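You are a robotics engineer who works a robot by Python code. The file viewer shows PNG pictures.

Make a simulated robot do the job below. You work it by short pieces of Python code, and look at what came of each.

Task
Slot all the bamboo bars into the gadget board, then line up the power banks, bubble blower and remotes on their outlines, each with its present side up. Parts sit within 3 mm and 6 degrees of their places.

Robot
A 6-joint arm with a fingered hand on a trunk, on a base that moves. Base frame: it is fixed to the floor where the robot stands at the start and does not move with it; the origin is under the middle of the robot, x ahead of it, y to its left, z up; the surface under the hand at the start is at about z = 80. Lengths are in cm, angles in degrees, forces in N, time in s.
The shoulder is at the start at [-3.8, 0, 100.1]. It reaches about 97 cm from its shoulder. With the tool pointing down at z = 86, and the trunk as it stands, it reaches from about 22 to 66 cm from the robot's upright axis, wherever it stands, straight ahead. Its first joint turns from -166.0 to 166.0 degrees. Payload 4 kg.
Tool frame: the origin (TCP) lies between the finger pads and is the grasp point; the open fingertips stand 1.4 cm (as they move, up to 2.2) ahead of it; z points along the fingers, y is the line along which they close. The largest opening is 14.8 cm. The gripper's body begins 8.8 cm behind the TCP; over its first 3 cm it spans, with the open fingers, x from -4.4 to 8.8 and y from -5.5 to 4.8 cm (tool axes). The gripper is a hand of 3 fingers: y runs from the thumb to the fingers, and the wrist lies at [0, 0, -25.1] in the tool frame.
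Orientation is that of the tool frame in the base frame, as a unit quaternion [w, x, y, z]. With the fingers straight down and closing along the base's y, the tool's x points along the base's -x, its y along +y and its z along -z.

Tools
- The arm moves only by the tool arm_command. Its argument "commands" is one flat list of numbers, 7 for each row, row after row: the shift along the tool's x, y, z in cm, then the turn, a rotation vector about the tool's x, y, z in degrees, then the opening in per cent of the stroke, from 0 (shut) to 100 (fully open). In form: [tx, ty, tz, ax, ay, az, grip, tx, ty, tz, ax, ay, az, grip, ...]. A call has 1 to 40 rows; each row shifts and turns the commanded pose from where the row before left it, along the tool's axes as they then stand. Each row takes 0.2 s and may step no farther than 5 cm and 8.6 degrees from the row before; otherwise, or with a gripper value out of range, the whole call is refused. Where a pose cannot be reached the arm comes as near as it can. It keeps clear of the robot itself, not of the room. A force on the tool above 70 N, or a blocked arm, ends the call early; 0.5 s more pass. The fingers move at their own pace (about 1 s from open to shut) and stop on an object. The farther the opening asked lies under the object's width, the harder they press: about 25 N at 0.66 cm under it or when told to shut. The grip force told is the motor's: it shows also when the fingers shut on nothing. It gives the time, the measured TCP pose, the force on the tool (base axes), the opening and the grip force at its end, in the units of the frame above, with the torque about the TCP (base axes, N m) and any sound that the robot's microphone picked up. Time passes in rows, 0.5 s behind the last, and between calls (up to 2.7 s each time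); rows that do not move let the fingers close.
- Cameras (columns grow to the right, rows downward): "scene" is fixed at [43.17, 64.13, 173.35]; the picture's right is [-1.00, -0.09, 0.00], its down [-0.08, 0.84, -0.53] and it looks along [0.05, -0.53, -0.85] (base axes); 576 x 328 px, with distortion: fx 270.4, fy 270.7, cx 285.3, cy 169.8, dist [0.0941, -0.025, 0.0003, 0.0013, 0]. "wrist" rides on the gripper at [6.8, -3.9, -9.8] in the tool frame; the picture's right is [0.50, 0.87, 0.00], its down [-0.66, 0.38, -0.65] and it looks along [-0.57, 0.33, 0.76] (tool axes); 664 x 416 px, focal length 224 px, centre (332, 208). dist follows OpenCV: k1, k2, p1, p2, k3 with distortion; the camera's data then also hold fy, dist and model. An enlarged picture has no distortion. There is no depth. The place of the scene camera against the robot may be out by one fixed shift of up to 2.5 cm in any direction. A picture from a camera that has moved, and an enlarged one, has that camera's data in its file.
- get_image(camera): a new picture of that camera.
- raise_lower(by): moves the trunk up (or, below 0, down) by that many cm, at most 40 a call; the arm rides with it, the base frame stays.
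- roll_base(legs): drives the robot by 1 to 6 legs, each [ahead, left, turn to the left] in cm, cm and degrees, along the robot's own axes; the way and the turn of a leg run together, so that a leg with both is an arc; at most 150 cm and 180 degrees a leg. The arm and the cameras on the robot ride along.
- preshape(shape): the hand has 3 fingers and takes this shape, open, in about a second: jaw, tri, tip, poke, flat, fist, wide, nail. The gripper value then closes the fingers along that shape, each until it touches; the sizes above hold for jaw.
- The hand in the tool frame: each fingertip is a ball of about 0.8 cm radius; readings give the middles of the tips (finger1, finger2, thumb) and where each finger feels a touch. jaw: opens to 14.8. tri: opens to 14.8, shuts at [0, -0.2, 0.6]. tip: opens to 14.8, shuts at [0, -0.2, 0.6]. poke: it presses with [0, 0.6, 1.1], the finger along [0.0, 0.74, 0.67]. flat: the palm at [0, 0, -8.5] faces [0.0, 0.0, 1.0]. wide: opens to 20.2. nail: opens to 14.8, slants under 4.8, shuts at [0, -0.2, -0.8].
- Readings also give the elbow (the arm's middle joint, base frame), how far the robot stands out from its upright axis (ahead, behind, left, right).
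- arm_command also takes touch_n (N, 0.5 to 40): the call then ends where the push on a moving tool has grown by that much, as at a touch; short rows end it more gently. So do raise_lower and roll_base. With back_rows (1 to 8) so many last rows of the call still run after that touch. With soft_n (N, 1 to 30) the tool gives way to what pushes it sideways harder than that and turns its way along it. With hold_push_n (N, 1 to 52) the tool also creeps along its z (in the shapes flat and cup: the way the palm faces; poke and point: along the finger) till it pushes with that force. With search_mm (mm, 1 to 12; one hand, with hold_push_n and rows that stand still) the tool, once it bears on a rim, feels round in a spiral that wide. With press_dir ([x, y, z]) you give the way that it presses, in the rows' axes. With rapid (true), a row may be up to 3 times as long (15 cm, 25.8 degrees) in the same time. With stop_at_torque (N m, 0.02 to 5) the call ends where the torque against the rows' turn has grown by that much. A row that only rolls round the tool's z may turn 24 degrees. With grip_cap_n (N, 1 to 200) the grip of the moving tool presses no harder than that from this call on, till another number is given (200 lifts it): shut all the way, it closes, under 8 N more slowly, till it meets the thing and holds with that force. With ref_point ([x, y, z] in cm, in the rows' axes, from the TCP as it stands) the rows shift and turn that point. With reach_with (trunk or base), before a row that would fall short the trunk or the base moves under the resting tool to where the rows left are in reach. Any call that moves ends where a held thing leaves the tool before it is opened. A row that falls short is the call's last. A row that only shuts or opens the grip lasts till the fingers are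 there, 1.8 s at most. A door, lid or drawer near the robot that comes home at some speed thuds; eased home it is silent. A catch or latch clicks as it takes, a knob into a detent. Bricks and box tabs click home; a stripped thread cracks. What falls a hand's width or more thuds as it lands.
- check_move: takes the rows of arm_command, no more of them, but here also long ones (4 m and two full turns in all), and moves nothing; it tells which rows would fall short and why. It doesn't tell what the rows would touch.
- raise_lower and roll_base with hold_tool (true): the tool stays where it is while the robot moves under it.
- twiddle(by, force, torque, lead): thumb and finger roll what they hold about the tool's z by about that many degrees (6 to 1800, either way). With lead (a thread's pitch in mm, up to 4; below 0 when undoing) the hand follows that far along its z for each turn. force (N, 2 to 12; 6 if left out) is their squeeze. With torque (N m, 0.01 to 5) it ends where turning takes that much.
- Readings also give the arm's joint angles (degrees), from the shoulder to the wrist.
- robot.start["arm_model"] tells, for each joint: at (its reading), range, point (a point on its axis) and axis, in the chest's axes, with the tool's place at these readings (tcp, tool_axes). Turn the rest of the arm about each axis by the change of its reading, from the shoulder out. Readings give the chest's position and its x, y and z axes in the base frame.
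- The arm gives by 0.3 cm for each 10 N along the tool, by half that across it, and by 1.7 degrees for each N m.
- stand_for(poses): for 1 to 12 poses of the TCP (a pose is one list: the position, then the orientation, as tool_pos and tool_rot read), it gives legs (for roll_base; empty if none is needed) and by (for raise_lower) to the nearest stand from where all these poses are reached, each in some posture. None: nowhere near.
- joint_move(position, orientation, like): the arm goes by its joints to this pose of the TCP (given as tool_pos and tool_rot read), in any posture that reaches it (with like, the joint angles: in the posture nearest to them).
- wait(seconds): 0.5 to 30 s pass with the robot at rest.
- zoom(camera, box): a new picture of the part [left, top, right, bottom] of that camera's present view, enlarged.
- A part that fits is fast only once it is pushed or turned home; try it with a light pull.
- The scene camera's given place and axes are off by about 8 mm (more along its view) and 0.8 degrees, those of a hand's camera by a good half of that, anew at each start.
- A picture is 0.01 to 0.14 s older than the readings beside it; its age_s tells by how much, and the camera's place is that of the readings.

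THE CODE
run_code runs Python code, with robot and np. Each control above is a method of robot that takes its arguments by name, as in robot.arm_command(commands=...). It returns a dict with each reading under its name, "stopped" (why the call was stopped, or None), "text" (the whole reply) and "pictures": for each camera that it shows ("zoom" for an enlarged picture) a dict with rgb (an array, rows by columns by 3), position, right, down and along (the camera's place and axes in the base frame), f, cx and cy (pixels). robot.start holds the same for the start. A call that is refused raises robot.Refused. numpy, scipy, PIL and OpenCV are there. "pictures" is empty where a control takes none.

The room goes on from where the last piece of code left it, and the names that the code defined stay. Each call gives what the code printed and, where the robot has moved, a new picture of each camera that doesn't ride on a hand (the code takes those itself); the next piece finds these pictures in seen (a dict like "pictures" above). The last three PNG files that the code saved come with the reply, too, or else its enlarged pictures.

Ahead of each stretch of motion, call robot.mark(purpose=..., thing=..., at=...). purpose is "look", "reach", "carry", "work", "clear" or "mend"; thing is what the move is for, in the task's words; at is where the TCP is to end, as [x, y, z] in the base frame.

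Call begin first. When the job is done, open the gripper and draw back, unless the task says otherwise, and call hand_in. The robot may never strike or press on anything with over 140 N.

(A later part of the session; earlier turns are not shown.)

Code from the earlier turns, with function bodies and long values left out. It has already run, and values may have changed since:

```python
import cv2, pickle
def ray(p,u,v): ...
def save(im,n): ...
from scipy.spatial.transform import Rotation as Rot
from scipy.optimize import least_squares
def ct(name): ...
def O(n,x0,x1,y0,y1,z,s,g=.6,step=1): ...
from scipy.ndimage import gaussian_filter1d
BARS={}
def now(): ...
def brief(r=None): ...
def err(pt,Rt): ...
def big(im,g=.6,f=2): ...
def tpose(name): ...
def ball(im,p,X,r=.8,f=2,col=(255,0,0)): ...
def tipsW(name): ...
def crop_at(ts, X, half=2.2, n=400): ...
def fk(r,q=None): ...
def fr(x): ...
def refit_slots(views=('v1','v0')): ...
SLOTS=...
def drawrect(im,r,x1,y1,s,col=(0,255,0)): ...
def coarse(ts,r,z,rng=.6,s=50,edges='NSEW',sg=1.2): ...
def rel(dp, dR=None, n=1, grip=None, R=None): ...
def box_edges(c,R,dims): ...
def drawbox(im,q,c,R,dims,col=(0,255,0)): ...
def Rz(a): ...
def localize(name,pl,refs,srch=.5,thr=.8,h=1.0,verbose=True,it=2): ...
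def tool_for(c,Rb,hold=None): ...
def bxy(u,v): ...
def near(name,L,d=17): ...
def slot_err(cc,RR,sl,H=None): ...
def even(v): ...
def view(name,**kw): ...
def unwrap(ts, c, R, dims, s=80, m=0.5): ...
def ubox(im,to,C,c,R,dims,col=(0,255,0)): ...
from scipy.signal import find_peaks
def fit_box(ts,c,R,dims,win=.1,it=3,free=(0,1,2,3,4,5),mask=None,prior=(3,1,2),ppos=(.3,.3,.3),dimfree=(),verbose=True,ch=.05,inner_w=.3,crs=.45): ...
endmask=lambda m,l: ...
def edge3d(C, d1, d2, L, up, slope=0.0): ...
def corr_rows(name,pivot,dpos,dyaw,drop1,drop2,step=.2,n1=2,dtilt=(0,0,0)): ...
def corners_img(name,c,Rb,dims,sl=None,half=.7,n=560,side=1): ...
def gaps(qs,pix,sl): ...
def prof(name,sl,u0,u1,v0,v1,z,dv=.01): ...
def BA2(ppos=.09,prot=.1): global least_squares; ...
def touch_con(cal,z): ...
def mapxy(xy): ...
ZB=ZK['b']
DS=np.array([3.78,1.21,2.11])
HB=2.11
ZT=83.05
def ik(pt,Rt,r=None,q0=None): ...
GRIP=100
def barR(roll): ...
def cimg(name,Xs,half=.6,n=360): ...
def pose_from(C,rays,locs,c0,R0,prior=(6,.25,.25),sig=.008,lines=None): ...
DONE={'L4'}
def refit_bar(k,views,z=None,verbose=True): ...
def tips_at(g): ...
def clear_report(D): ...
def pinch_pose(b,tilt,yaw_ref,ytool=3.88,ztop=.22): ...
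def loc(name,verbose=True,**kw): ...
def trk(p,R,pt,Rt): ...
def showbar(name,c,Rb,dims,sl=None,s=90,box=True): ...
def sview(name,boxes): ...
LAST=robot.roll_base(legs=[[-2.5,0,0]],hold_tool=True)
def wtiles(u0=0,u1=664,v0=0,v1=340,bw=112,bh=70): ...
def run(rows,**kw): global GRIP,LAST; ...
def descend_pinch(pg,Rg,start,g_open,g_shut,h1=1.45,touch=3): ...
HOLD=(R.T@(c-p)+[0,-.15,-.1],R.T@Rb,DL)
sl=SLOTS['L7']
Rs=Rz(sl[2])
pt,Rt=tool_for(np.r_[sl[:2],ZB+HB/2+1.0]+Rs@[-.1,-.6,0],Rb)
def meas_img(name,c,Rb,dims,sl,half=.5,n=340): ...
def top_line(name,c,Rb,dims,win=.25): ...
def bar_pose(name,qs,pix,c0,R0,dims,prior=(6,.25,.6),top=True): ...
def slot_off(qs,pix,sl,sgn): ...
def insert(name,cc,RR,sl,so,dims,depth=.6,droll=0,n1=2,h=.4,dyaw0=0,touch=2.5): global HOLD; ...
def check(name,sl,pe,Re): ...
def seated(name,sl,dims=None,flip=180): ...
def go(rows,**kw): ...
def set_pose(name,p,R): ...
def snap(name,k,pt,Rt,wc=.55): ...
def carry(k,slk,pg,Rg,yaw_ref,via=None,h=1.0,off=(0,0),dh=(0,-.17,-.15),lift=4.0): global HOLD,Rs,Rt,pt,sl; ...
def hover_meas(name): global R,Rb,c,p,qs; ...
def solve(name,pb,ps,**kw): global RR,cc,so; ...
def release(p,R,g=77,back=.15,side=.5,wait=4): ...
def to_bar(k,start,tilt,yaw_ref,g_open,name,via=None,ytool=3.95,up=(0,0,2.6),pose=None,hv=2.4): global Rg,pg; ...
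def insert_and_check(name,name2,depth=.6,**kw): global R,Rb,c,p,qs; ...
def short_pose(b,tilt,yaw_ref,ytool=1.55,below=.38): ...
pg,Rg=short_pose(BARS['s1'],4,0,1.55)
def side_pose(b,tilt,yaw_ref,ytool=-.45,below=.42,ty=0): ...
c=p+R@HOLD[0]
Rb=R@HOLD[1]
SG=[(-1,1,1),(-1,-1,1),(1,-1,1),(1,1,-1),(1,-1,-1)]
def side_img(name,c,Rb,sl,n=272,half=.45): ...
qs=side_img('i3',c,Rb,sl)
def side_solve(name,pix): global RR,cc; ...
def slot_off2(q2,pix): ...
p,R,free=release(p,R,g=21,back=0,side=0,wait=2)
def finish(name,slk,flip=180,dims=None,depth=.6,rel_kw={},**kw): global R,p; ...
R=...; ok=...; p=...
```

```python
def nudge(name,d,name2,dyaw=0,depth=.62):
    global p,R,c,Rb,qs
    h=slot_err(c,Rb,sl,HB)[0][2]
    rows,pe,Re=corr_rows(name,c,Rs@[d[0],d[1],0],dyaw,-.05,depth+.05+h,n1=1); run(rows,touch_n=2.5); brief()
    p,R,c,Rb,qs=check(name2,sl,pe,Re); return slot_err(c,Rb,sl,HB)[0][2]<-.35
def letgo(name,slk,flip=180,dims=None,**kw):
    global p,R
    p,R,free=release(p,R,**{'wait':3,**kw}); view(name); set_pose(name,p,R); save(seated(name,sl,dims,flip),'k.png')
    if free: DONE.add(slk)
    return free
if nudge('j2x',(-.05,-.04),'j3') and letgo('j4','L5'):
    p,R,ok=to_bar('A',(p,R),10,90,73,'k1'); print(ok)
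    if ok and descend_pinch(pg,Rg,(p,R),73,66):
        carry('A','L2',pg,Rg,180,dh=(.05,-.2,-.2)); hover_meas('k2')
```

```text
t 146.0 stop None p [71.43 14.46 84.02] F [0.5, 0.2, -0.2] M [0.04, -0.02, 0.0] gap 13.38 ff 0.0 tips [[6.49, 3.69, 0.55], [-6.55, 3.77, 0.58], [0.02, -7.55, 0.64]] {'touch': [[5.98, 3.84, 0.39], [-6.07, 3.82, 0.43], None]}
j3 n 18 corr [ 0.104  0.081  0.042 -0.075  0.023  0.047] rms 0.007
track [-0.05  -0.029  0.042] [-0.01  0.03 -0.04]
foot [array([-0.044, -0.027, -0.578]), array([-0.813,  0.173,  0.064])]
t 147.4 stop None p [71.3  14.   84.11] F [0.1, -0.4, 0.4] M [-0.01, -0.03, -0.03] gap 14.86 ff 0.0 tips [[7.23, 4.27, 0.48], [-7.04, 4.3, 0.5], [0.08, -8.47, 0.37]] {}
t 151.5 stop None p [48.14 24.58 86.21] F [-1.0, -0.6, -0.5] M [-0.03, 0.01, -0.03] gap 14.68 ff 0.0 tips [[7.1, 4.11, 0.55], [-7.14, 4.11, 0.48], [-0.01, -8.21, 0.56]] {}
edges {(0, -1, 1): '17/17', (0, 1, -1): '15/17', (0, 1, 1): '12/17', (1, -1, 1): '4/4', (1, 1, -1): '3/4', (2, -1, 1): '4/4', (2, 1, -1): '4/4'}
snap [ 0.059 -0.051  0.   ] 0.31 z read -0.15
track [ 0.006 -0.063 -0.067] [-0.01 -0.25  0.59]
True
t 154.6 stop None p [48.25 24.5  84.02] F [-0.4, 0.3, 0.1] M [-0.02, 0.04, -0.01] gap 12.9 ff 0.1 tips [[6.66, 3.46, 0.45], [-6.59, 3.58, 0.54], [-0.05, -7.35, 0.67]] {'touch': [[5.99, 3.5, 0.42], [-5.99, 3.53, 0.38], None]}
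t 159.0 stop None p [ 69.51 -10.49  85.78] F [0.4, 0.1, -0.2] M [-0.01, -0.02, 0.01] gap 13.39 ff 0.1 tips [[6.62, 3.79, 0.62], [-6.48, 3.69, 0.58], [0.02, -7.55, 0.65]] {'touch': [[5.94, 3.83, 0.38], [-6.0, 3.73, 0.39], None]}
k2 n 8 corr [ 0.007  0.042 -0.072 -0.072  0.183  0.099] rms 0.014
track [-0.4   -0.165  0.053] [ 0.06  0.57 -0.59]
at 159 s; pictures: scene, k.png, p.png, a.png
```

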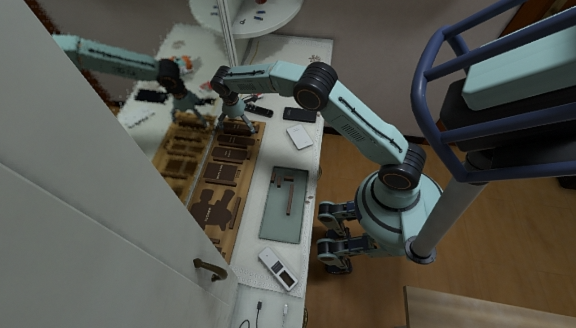

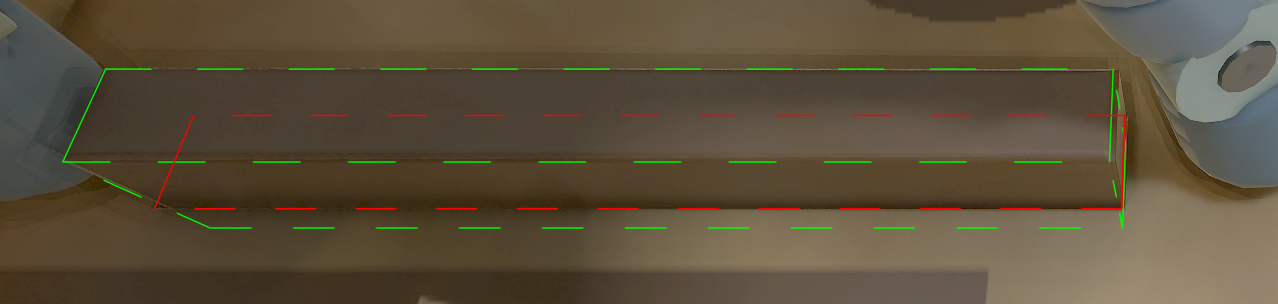

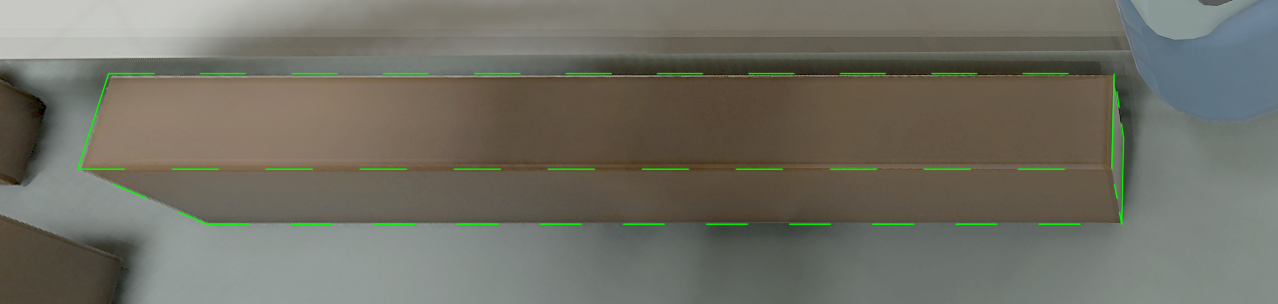

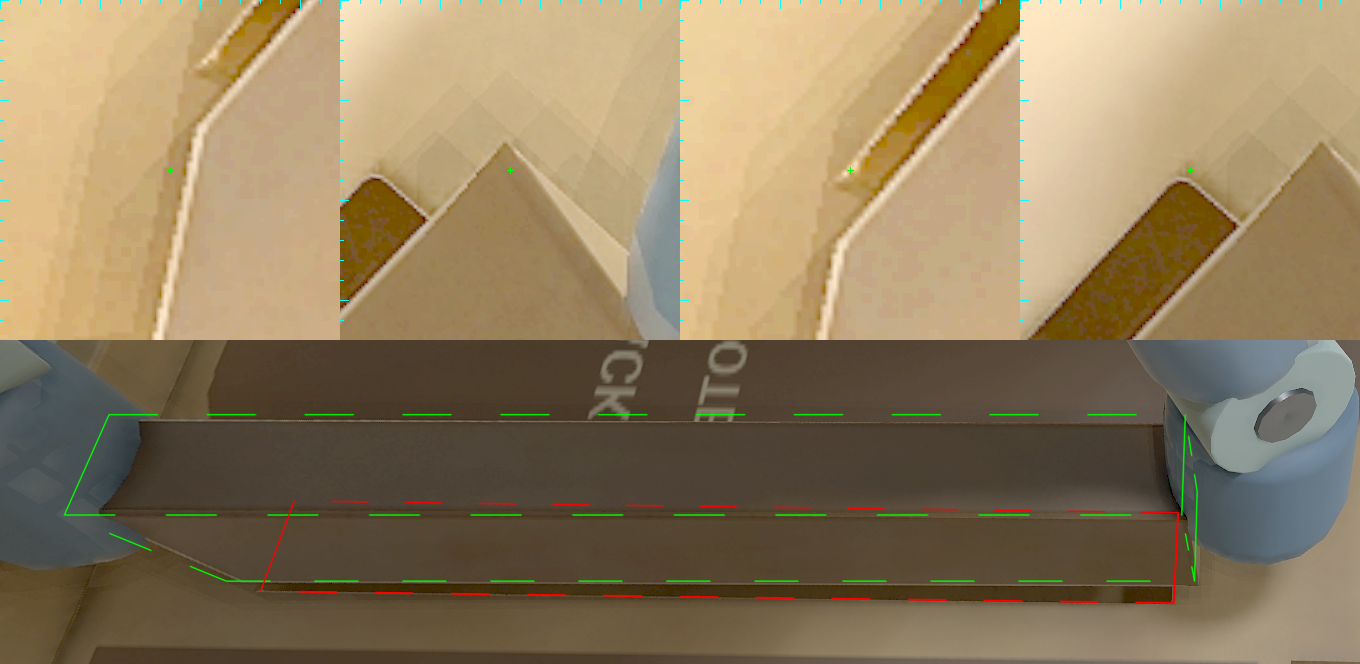

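```python
solve('k2',[(194,127),(166,141)],[(164,181),(161,173)])
ok=insert_and_check('k2','k3',n1=3); print(ok)
if ok: print(letgo('k4','L2'))
```

```text
res 0.4 ntop 10
slot off [[0.05, 0.02], [0.024, -0.002]] in tool [0.109 3.898 1.219] foot [-0.439 -0.197  0.898] [-0.61  0.55 -0.39]
t 161.1 stop None p [ 69.96 -10.3   84.17] F [0.7, -0.3, -0.5] M [0.01, 0.01, 0.0] gap 13.39 ff 0.0 tips [[6.66, 3.67, 0.58], [-6.48, 3.69, 0.58], [0.02, -7.55, 0.65]] {'touch': [[5.99, 3.79, 0.47], [-5.99, 3.68, 0.44], None]}
k3 n 8 corr [ 0.025  0.02  -0.004 -0.04   0.127  0.065] rms 0.01
track [-0.011  0.    -0.03 ] [-0.01 -0.01  0.07]
foot [array([ 0.023,  0.008, -0.63 ]), array([-0.617, -0.015,  0.067])]
True
t 162.6 stop None p [ 69.85 -11.06  84.2 ] F [0.0, 0.7, -1.1] M [-0.01, -0.02, 0.04] gap 15.22 ff 0.1 tips [[7.3, 4.29, 0.41], [-7.25, 4.32, 0.43], [0.01, -8.64, 0.35]] {}
True
at 163 s; pictures: scene, a.png, k.png
```

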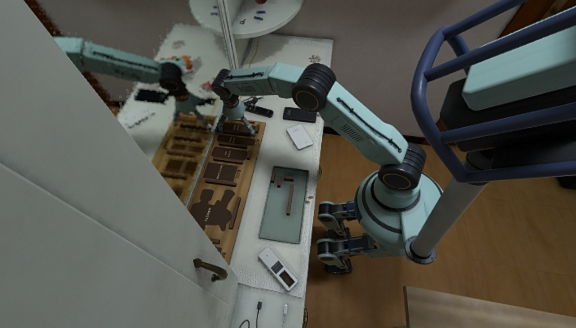

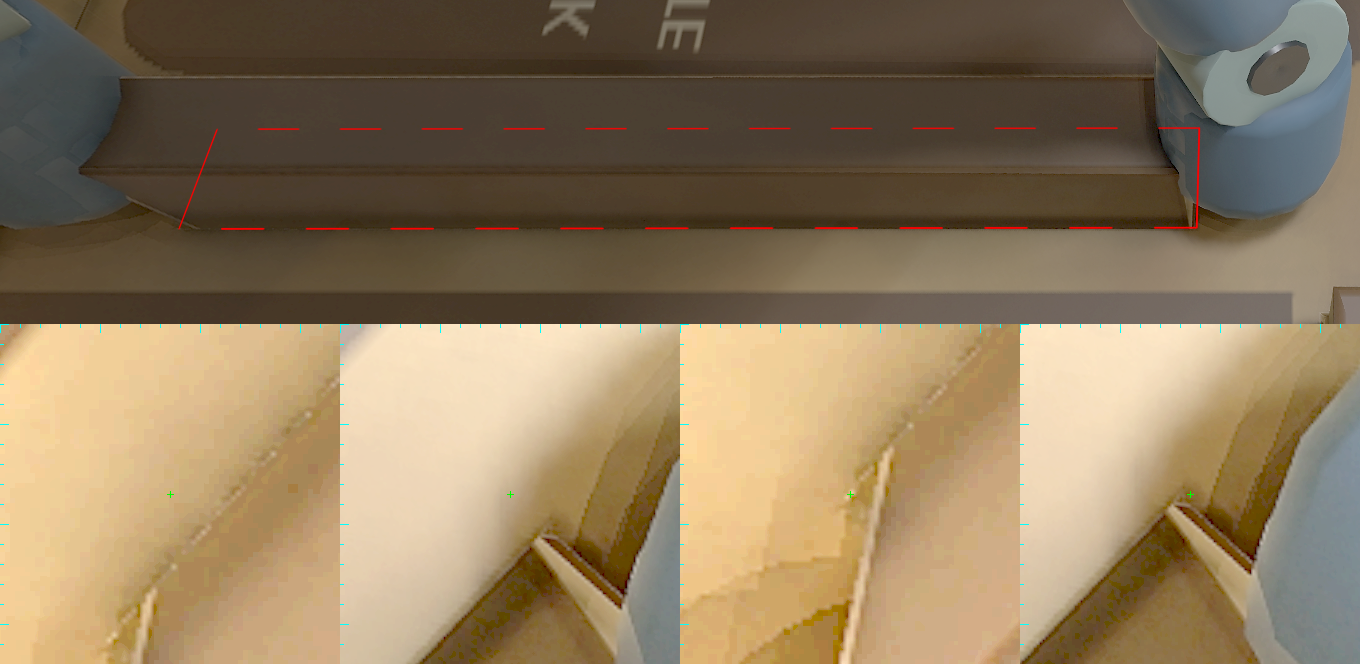

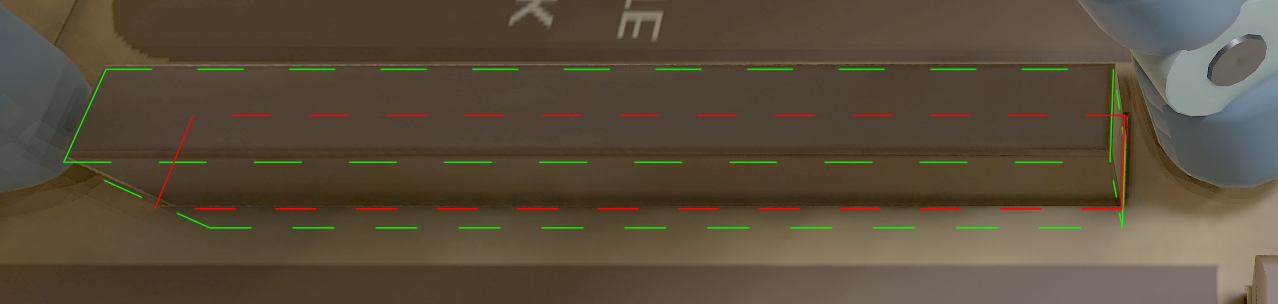

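```python
p,R,ok=to_bar('s4',(p,R),21,90,27,'l1',ytool=1.55,pose=short_pose,hv=2.4); print(ok)
tw=tipsW('l1'); print((tw-[0,0,2.4]).round(2),ZT)
```

```text
t 166.7 stop None p [50.91 13.82 86.15] F [-0.5, -0.2, 0.3] M [0.02, 0.01, 0.0] gap 5.29 ff 0.0 tips [[2.74, 1.57, 0.41], [-2.73, 1.63, 0.47], [-0.04, -3.2, 0.48]] {}
edges {(0, -1, 1): '5/5', (0, 1, -1): '1/5', (1, -1, 1): '4/4', (2, -1, 1): '4/4'}
snap [0.078 0.026 0.   ] -0.18 z read -0.09
track [ 0.121  0.014 -0.041] [-0.3  -0.09 -0.25]
True
[[52.4  16.45 82.79]
 [52.06 10.99 82.74]
 [47.74 13.99 84.44]] 83.05
at 167 s; pictures: scene, p.png
```

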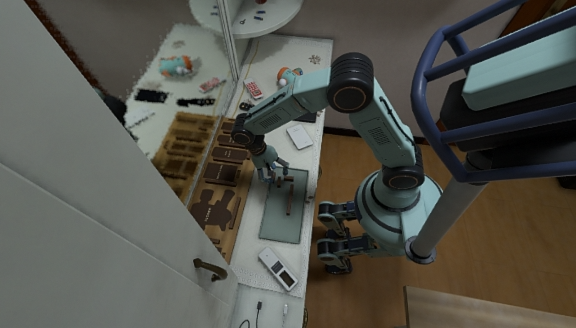

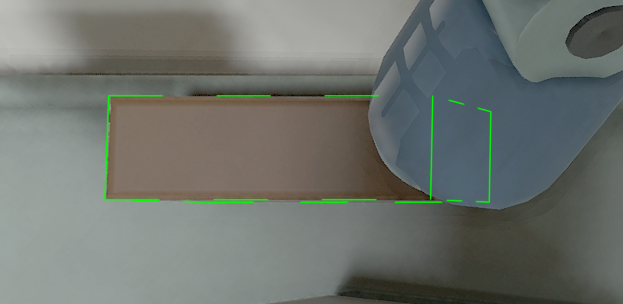

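```python
if descend_pinch(pg,Rg,(p,R),27.0,19):
    carry('s4','S2',pg,Rg,90,dh=(.06,-.15,-.08)); hover_meas('l2')
```

```text
t 169.4 stop None p [50.92 13.67 83.65] F [-0.2, 0.2, 0.7] M [-0.01, 0.03, 0.01] gap 3.86 ff 0.0 tips [[2.54, 0.89, 0.47], [-2.52, 0.92, 0.48], [-0.01, -1.79, 0.22]] {'touch': [[1.87, 0.9, 0.48], [-1.89, 0.88, 0.54], None]}
t 172.2 stop None p [59.52 -2.69 85.31] F [-0.1, -0.6, -0.4] M [-0.01, -0.01, 0.02] gap 3.86 ff 0.1 tips [[2.57, 1.41, 0.59], [-2.4, 1.35, 0.56], [0.03, -2.78, 0.64]] {'touch': [[1.86, 1.41, 0.55], [-1.81, 1.34, 0.6], None]}
l2 n 6 corr [ 0.06  -0.118  0.012  0.     0.037  0.036] rms 0.011
track [ 0.056 -0.123 -0.246] [0.28 0.04 0.01]
at 172 s; pictures: scene, a.png
```

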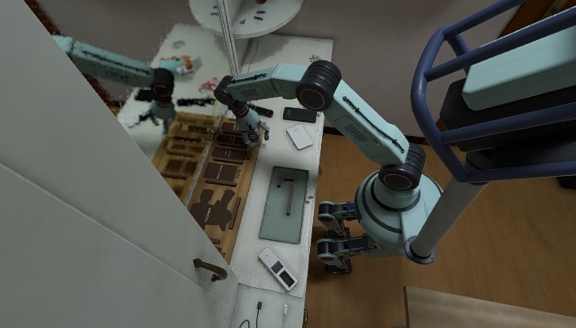

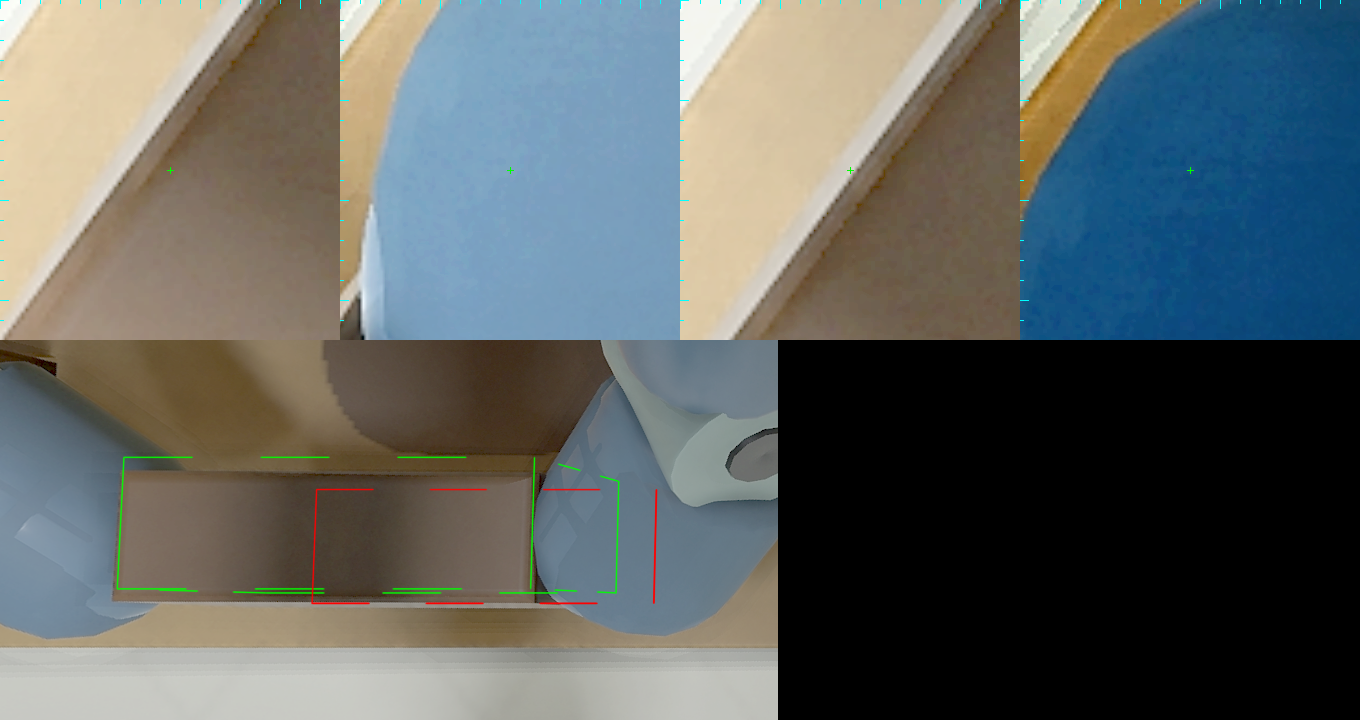

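```python
SGT=[(-1,1,1),(-1,-1,1),(1,-1,1),(1,1,1)]
c=c+R@[0,-.13,-.03]
im,qs=cimg('l2',[c+Rb@(DS/2*np.array(s_)) for s_ in SGT],.45,300)
for i in range(4):
    for t in range(0,300,20):
        L=8 if t%100==0 else 3; cv2.line(im,(i*300+t,0),(i*300+t,L),(0,255,255),1); cv2.line(im,(i*300,t),(i*300+L,t),(0,255,255),1)
save(im,'a.png')
a=O('l2',58,66,-12,4,ZB,60,g=.5); b=O('v0',58,66,-12,4,ZB,60,g=.5)
for im_ in(a,b):
    for k in('S1','S2'): drawrect(im_,SLOTS[k],66,4,60,(255,0,0))
save(np.vstack([a,b]),'b.png')
for n in('l2','v0','v1','s0'):
    o=[]
    for u0 in(-1.2,-.2,.8):
        v,I=prof(n,sl,u0,u0+.6,.75,1.6,ZB,.005); gI=np.abs(np.diff(gaussian_filter1d(np.log(I.sum(1)),3))); o.append([round(v[i]+.002,3) for i in find_peaks(gI,height=gI.max()*.4)[0]])
    v,I=prof(n,sl,-.6,.6,-1.5,-.85,ZB,.005); gI=np.abs(np.diff(gaussian_filter1d(np.log(I.sum(1)),3)))
    print(n,o,'outline end',round(v[gI.argmax()],3))
```

```text
l2 [[np.float64(1.152)], [np.float64(1.152)], [np.float64(1.097), np.float64(1.152), np.float64(1.207), np.float64(1.317), np.float64(1.382), np.float64(1.427)]] outline end -1.045
v0 [[np.float64(1.117), np.float64(1.182)], [np.float64(1.117), np.float64(1.182)], [np.float64(1.122), np.float64(1.187)]] outline end -1.065
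v1 [[np.float64(1.122), np.float64(1.172)], [np.float64(1.127), np.float64(1.177)], [np.float64(1.127), np.float64(1.177)]] outline end -1.045
s0 [[np.float64(1.347), np.float64(1.477)], [np.float64(1.372), np.float64(1.487)], [np.float64(1.372), np.float64(1.487)]] outline end -1.04
at 172 s; pictures: a.png, b.png
```

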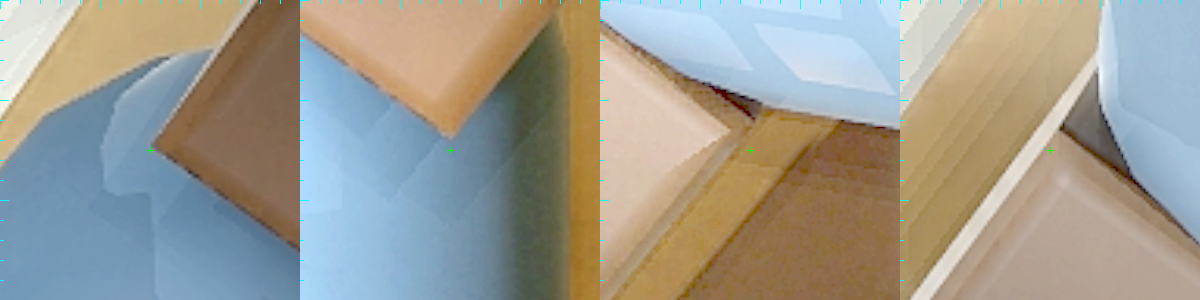

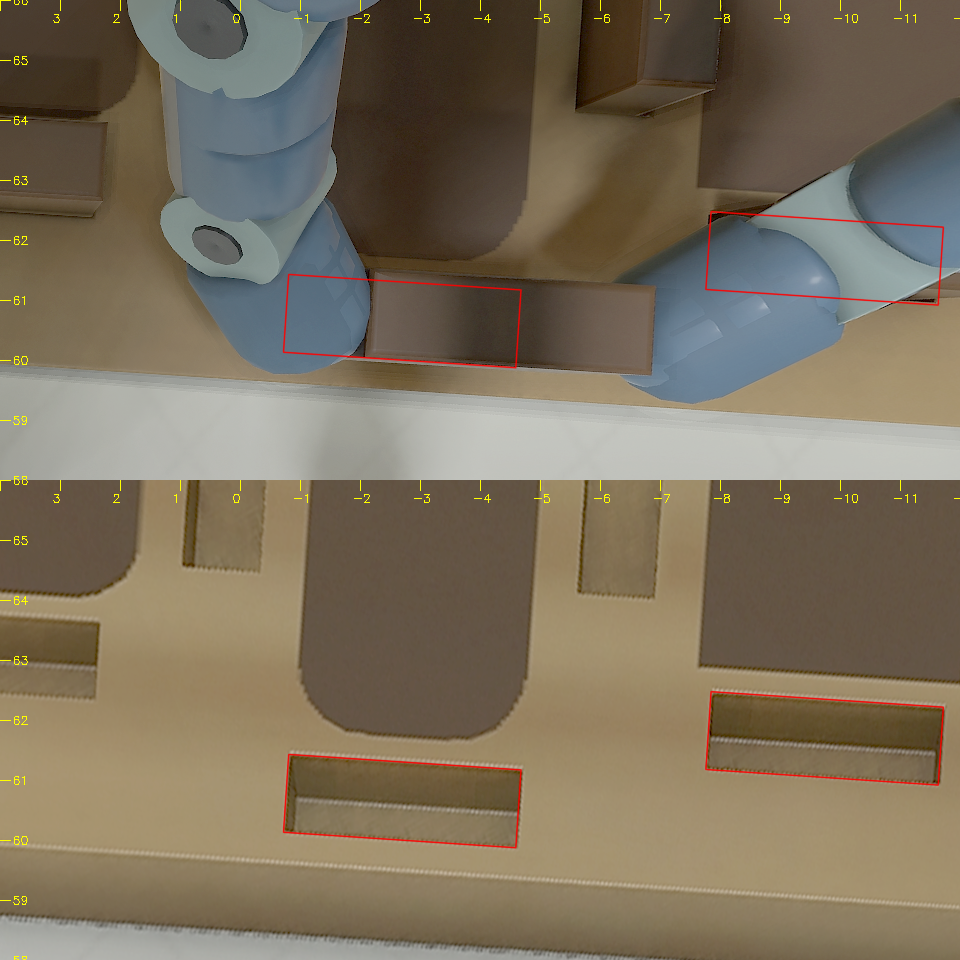

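```python
C_=ct('l2')[0]['position']; hh=DS/2-[.02,.01,.03]
rays=[ray(q,u+.5,v+.5) for q,(u,v) in zip(qs,[(152,149),(152,138),(157,123),(157,130)])]; lines=[ray(qs[3],194,62),ray(qs[3],11,296)]
def f(x):
    c_=c+x[:3]; R_=Rb@Rot.from_rotvec(np.radians(x[3:])).as_matrix(); r=[np.cross(c_+R_@(hh*np.array(s_))-C_,d)/.012 for d,s_ in zip(rays,SGT)]
    a=c_+R_@(DS/2*[0,1,-1])
    for d in lines: n=np.cross(R_[:,0],d); r.append([n@(a-C_)/np.linalg.norm(n)/.01])
    return np.concatenate(r+[x[3:]/np.array([6,.7,2]),x[:3]/[.3,.3,.1]])
s=least_squares(f,np.zeros(6)); cc=c+s.x[:3]; RR=Rb@Rot.from_rotvec(np.radians(s.x[3:])).as_matrix(); print(s.x.round(2),np.abs(s.fun).max())
e,ro=slot_err(cc,RR,sl,HB); print('in tool',(R.T@(cc-p)).round(3),'foot',e.round(3),ro.round(2))
so=np.zeros((2,2))
ok=insert_and_check('l2','l3'); print(ok)
```

```text
[-0.03  0.1   0.13  0.76  1.14  0.18] 1.6351615777847077
in tool [0.158 1.432 1.007] foot [-0.029  0.098  0.963] [0.82 0.86 0.18]
t 174.0 stop None p [59.62 -2.57 84.  ] F [0.2, -0.4, 1.1] M [-0.06, -0.01, -0.02] gap 3.84 ff 0.1 tips [[2.57, 1.41, 0.59], [-2.4, 1.35, 0.56], [0.03, -2.78, 0.64]] {'touch': [[1.82, 1.39, 0.55], [-1.89, 1.37, 0.71], None]}
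l3 n 6 corr [ 0.069 -0.146 -0.126 -0.078  0.081  0.07 ] rms 0.003
track [0.005 0.094 0.125] [-0.16 -0.2   0.06]
foot [array([ 0.088, -0.008, -0.472]), array([0.613, 0.148, 0.063])]
True
at 174 s; pictures: scene, a.png
```

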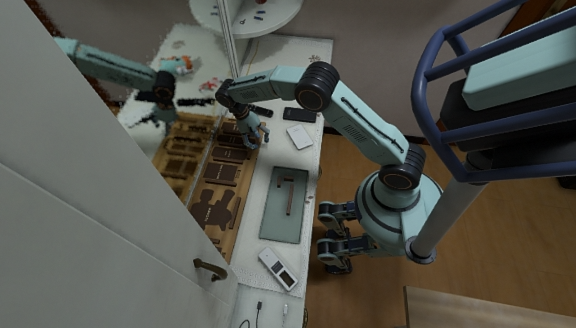

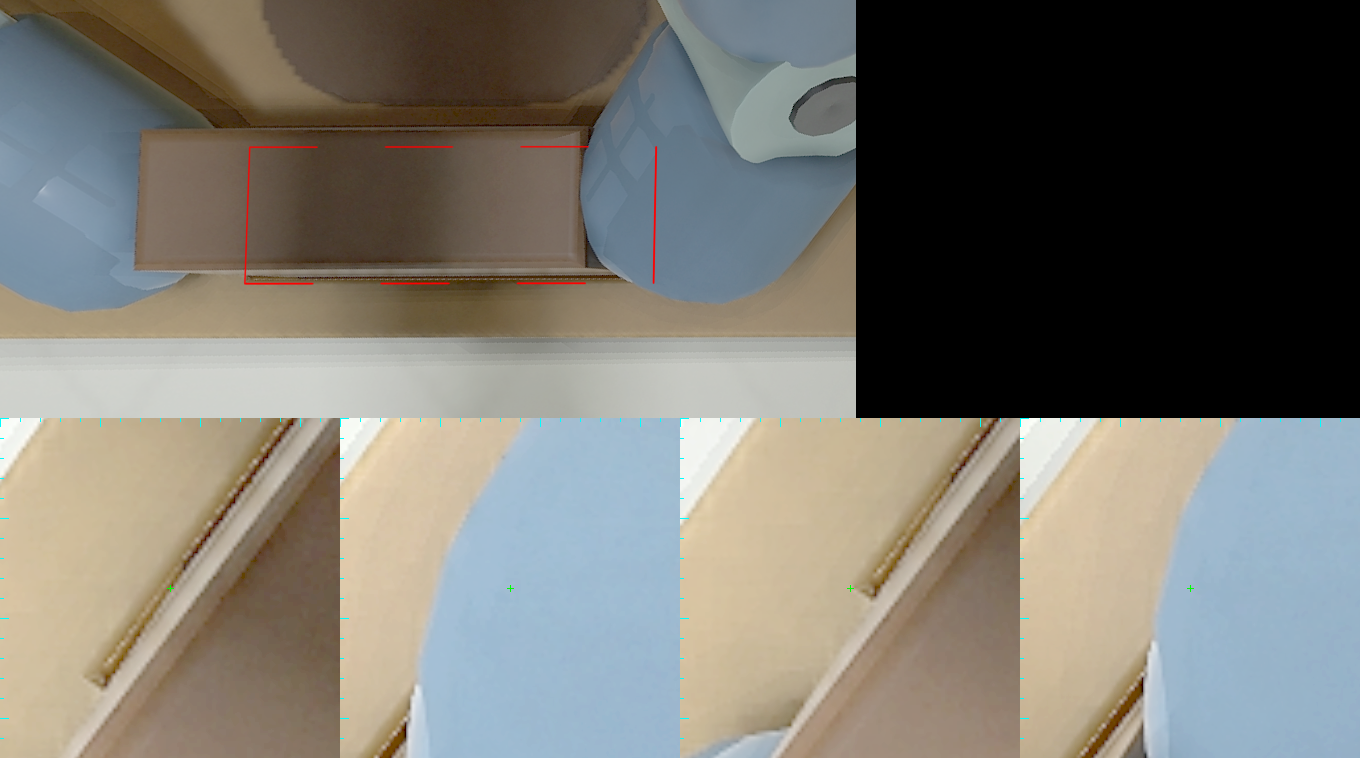

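```python
def release(p,R,g=77,back=.15,side=.5,wait=4,up=.05):
    robot.mark(purpose='clear',thing='bamboo bar',at=(p+[0,0,3]).round(1).tolist())
    y=R[:,1]*[1,1,0]; y/=np.linalg.norm(y); d=-side*y+[-back,0,0]
    run(rel(d*.5+[0,0,up*.6],None,1,(GRIP+g)/2+1,R=R)+rel(d*.5+[0,0,up*.4],None,1,g,R=R)+[[0]*6+[g]]*wait); brief()
    t=LAST.get('touch'); return p+d+[0,0,up],R,(t is None or all(x is None for x in t))
if letgo('l4','S2',flip=0,dims=DS,g=29,back=0,side=.5,up=.3):
    p,R,ok=to_bar('s5',(p,R),3,90,20.5,'n1',ytool=-.4,pose=side_pose); print(ok)
```

```text
t 175.9 stop None p [59.08 -2.65 84.17] F [0.6, 0.0, 0.6] M [-0.04, -0.01, 0.0] gap 5.88 ff 0.0 tips [[3.2, 1.88, 0.57], [-3.0, 2.03, 0.54], [-0.01, -3.77, 0.61]] {'touch': [None, [-2.7, 2.56, 1.43], None]}
at 176 s; pictures: scene, k.png
```

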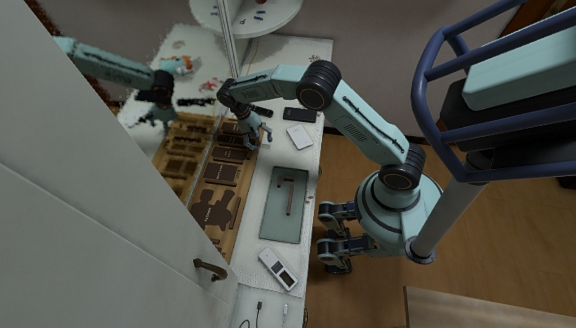

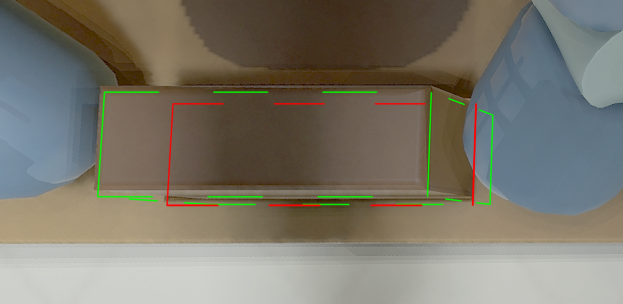

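```python
_rel=release
def release(*a,**k):
    p_,R_,_=_rel(*a,**k); t=LAST.get('touch'); return p_,R_,(t is None or all(x is None or x[2]>1.15 for x in t))
DONE.add('S2')
p,R,ok=to_bar('s5',(p,R),3,90,20.5,'n1',ytool=-.4,pose=side_pose); print(ok)
sview('s3',[[205,110,301,164],[200,150,296,204]])
im=O('s3',58,82,-16,22,ZB+1.32,32)
for k in DONE:
    r_=SLOTS[k].copy(); r_[3]-=.09; r_[4]=1.2; drawrect(im,r_,82,22,32)
save(im,'a.png')
```

```text
t 178.6 stop None p [50.2  15.56 85.48] F [0.8, -0.1, -1.5] M [-0.01, 0.03, -0.01] gap 4.21 ff 0.0 tips [[2.53, 1.39, 0.58], [-2.46, 1.43, 0.61], [-0.05, -2.85, 0.66]] {}
edges {(0, -1, 1): '0/5', (0, 1, -1): '1/5', (1, -1, 1): '3/4', (1, 1, -1): '2/4', (1, 1, 1): '3/4', (2, -1, 1): '4/4', (2, 1, -1): '4/4'}
snap [ 0.23  -0.011  0.   ] -3.97 z read -0.06
track [ 0.198 -0.023 -0.027] [ 0.18 -0.01 -1.22]
False
at 179 s; pictures: scene, p.png, a.png
```

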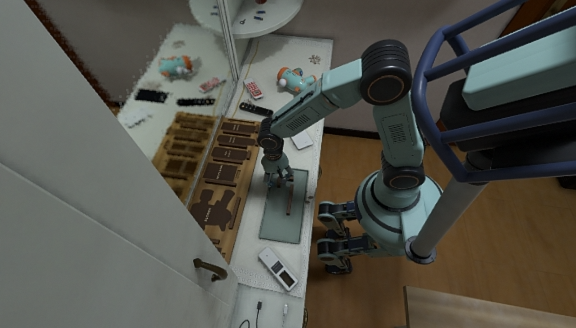

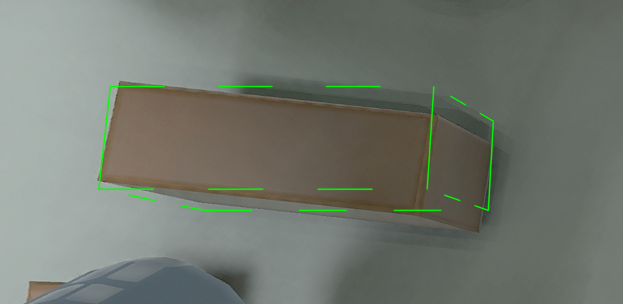

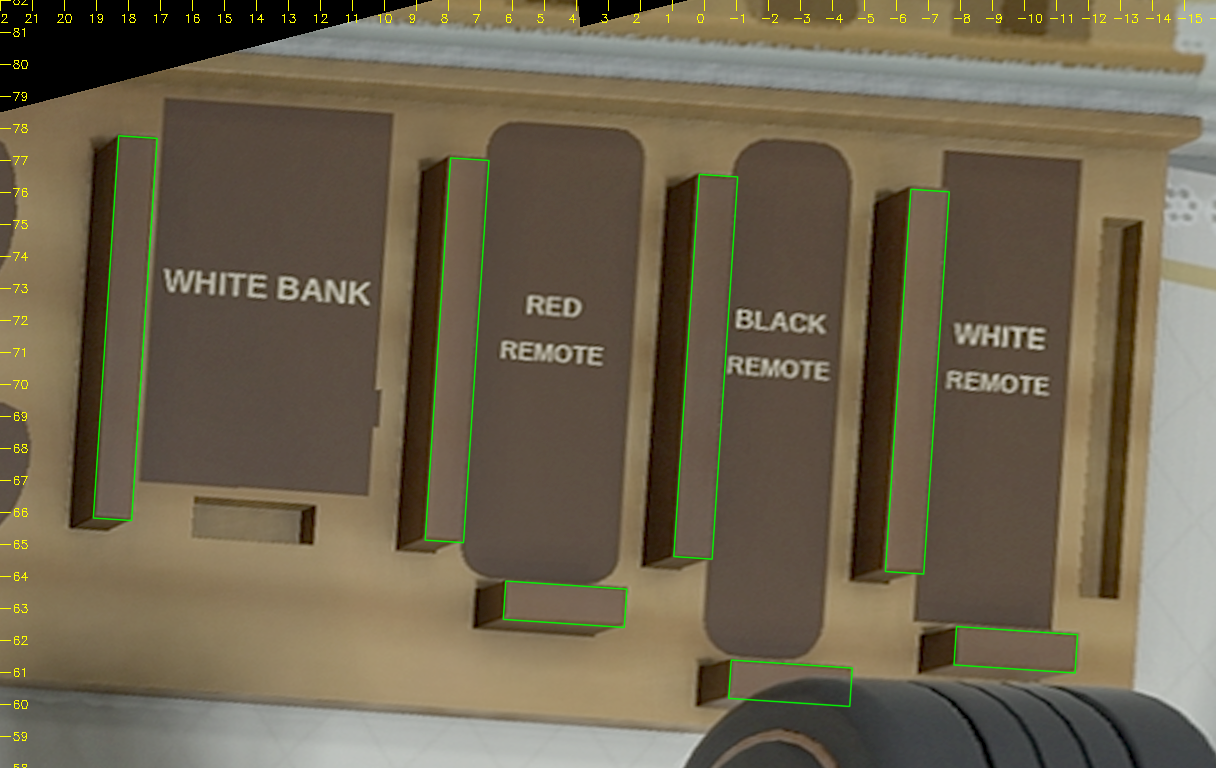

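```python
import inspect
p,R=loc('n2'); trk(p,R,pg+[0,0,2.4],Rg); print(p,now()[0])
set_pose('n2',(p+pg+[0,0,2.4])/2 if np.linalg.norm(p-pg-[0,0,2.4])<.3 else pg+[0,0,2.4],Rg)
p,R=tpose('n2'); ts=ct('n2'); print(p)
c2,R2,_=fit_box(ts,[49.58,15.55,ZT-HB/2],Rz(90.5),DS,free=(0,1,5),verbose=True,crs=.3,ch=.035,inner_w=1,win=.15)
C=ts[0]['position']; c2=C+(c2-C)*(ZT-HB/2-C[2])/(c2[2]-C[2])
c2,R2,_=fit_box(ts,c2,R2,DS,free=(0,1,5),verbose=True,crs=0,ch=.035,inner_w=1,win=.12)
print(c2,Rot.from_matrix(R2).as_euler('ZYX',degrees=True))
save(showbar('n2',c2,R2,DS,s=130),'a.png')
im=O('n2',41,54,9,22,ZT,60); 
drawrect(im,[c2[0],c2[1],Rot.from_matrix(R2).as_euler('ZYX',degrees=True)[0],3.78,1.2],54,22,60)
drawrect(im,BARS['s2'],54,22,60);drawrect(im,BARS['D'],54,22,60)
save(im,'b.png')
```

```text
n2 n 7 corr [-0.023 -0.061  0.162 -0.049 -0.089  0.002] rms 0.007
track [-0.074 -0.009  0.041] [ 0.13 -0.1  -0.03]
[50.19607835 15.48664891 85.64929023] [50.20331111 15.55573149 85.47661807]
[50.23295951 15.49128827 85.62876678]
edges {(0, -1, 1): '5/5', (0, 1, -1): '5/5', (1, -1, 1): '4/4', (1, 1, -1): '4/4', (1, 1, 1): '4/4', (2, -1, 1): '4/4', (2, 1, -1): '4/4'}
edges {(0, -1, 1): '5/5', (0, 1, -1): '5/5', (1, -1, 1): '4/4', (1, 1, -1): '4/4', (1, 1, 1): '4/4', (2, -1, 1): '4/4', (2, 1, -1): '4/4'}
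[49.50419895 15.49757235 81.995     ] [92.45085087  0.          0.        ]
at 179 s; pictures: a.png, b.png
```

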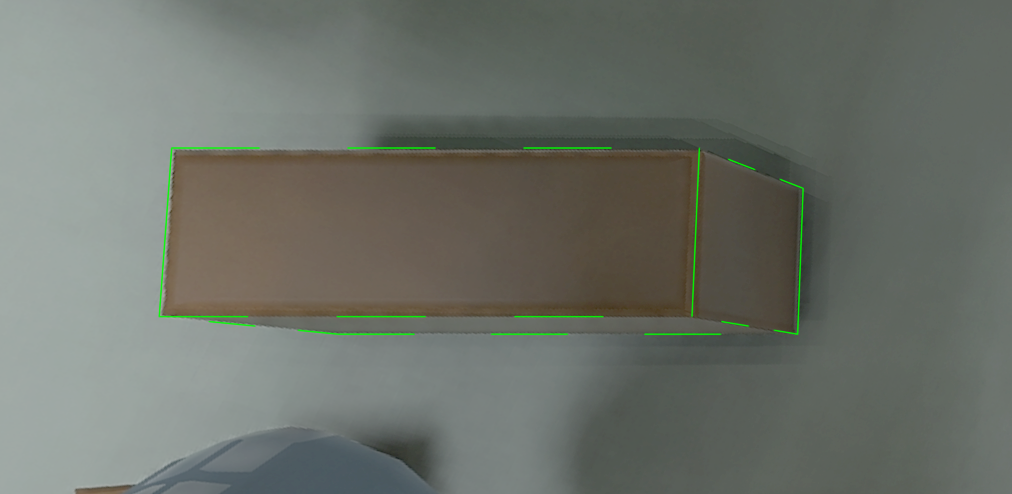

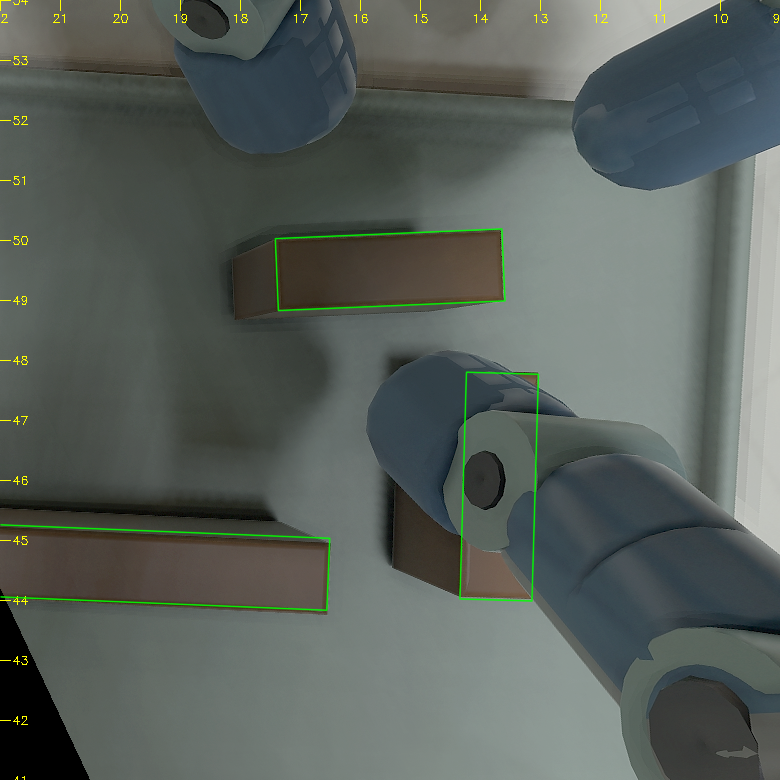

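```python
BARS['s5'][:3]=[49.504,15.498,92.45]
b_=BARS['s5'].copy(); b_[2]=91.3
pg,Rg=side_pose(b_,3,90,-.4); pg=pg+[0,.22,0]
robot.mark(purpose='reach',thing='short bamboo bar',at=pg.round(1).tolist())
ok=descend_pinch(pg,Rg,(p,R),20.5,4); print(ok)
if ok and 0.7<LAST['finger_gap']<1.6:
    carry('s5','S4',pg,Rg,90,dh=(-.1,.12,-.1),lift=4.2)
    p,R=loc('n3'); trk(p,R,pt,Rt); c=p+R@HOLD[0]; Rb=R@HOLD[1]; qs=side_img('n3',c,Rb,sl)
    print(SG)
```

```text
t 181.5 stop None p [49.91 15.81 83.16] F [-0.3, -0.5, 0.3] M [0.03, 0.0, 0.02] gap 1.77 ff 12.5 tips [[0.7, 0.82, 0.17], [-0.7, 0.85, 0.18], [-0.04, -1.51, 0.51]] {'touch': [[0.52, 0.3, 0.45], [-0.55, 0.23, 0.41], [0.03, -0.94, 0.52]]}
True
at 181 s; pictures: scene
```

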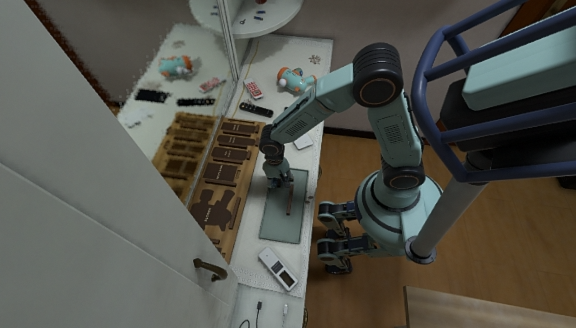

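```python
carry('s5','S4',pg,Rg,90,dh=(-.1,.12,-.1),lift=4.2)
p,R=loc('n3'); trk(p,R,pt,Rt); c=p+R@HOLD[0]; Rb=R@HOLD[1]; qs=side_img('n3',c,Rb,sl)
print(SG)
```

```text
t 184.1 stop None p [66.31 13.69 84.91] F [0.5, -0.1, 0.6] M [-0.04, 0.0, -0.02] gap 1.74 ff 11.7 tips [[0.7, 0.78, 0.16], [-0.63, 0.77, 0.19], [-0.04, -1.51, 0.51]] {'touch': [[0.47, 0.21, 0.42], [-0.51, 0.26, 0.46], [0.06, -1.04, 0.48]]}
n3 n 9 corr [-0.008 -0.142  0.023 -0.073  0.075  0.   ] rms 0.01
track [-0.054 -0.019 -0.091] [ 0.16 -0.07  0.18]
[(-1, 1, 1), (-1, -1, 1), (1, -1, 1), (1, 1, -1), (1, -1, -1)]
at 184 s; pictures: scene, a.png
```

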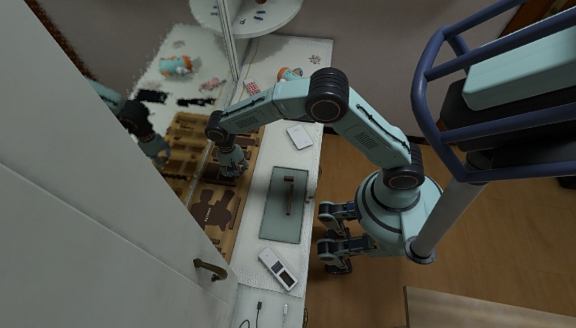

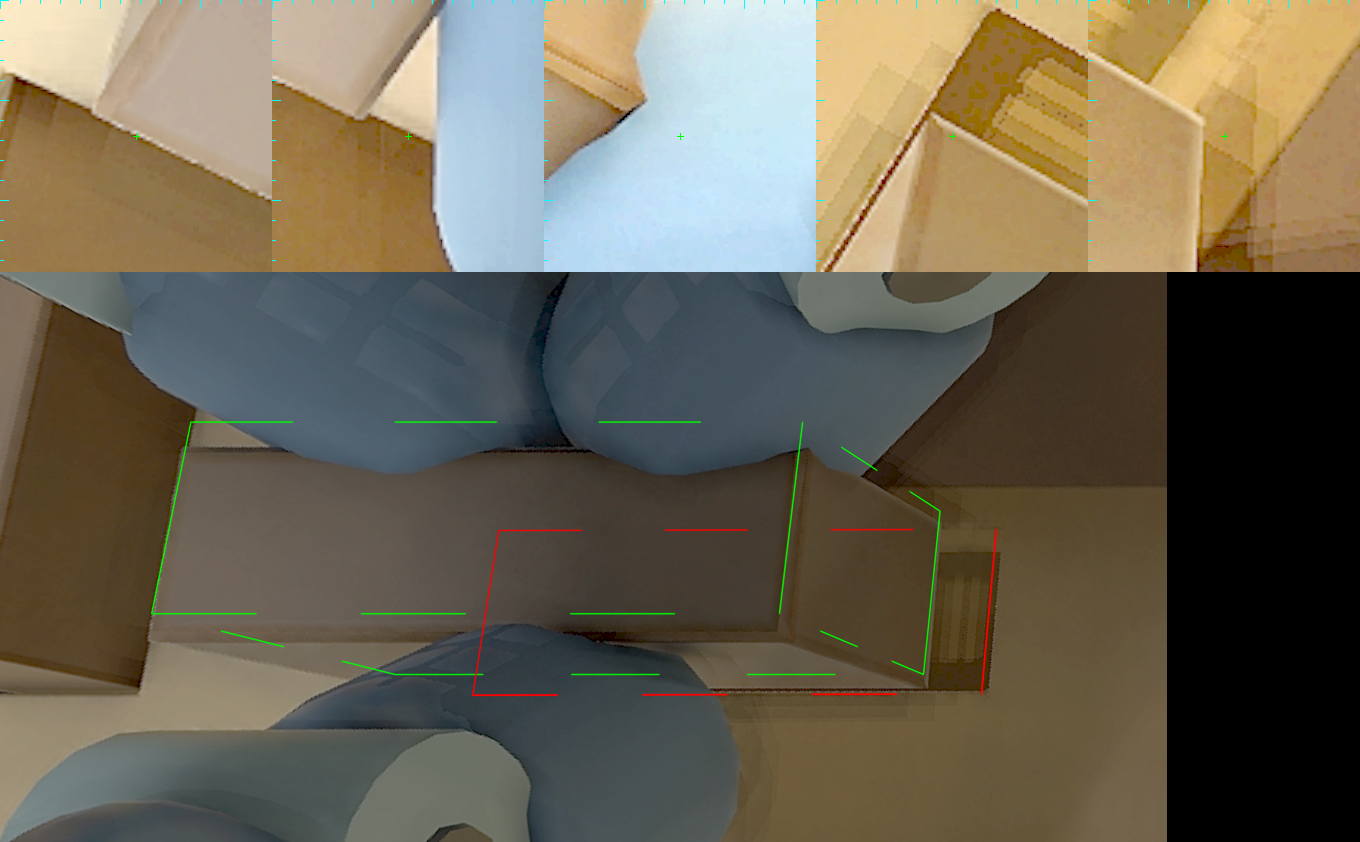

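```python
q2=side_solve('n3',[(94,110),(90,119),(102,100),(116,113),(115,120)])
```

```text
res 0.7
in tool [-0.2   -0.425  0.986] foot [0.084 0.18  1.066] [-1.97  0.8  -0.05]
at 184 s; pictures: a.png
```

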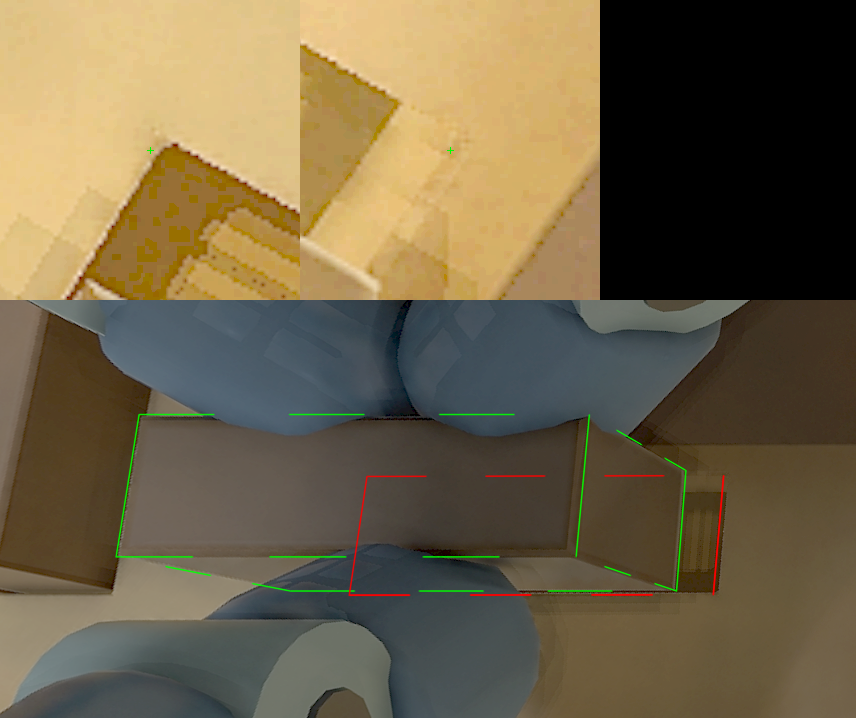

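```python
so=slot_off2(q2,[(169,141),(162,137)]); print(so.round(3))
if abs(so[0]-so[1]).max()<.08:
    print(insert_and_check('n3','n4',depth=.58))
```

```text
[[ 0.048 -0.032]
 [ 0.049 -0.008]]
>> ["stopped in row 7: the force on the tool changed by as much as was asked; the commanded pose now lies on the row's line, as far along as the tool got"]
t 185.9 stop stopped in row 7: the force on the tool changed by as much as was asked; the commanded pose now lies on the row's line, as far along as the tool got p [66.49 13.56 83.84] F [-0.2, 0.5, 0.4] M [0.02, 0.01, 0.04] gap 1.73 ff 12.2 tips [[0.7, 0.78, 0.16], [-0.63, 0.77, 0.19], [-0.04, -1.51, 0.51]] {'touch': [[0.46, 0.31, 0.32], [-0.45, 0.3, 0.36], [0.08, -1.01, 0.54]]}
n4 n 7 corr [ 0.055 -0.1   -0.006 -0.094 -0.006  0.005] rms 0.004
track [ 0.057 -0.011  0.558] [-0.33  0.05 -0.06]
foot [array([ 0.03 , -0.077, -0.021]), array([-1.941,  0.335, -0.068])]
False
at 186 s; pictures: scene, a.png
```

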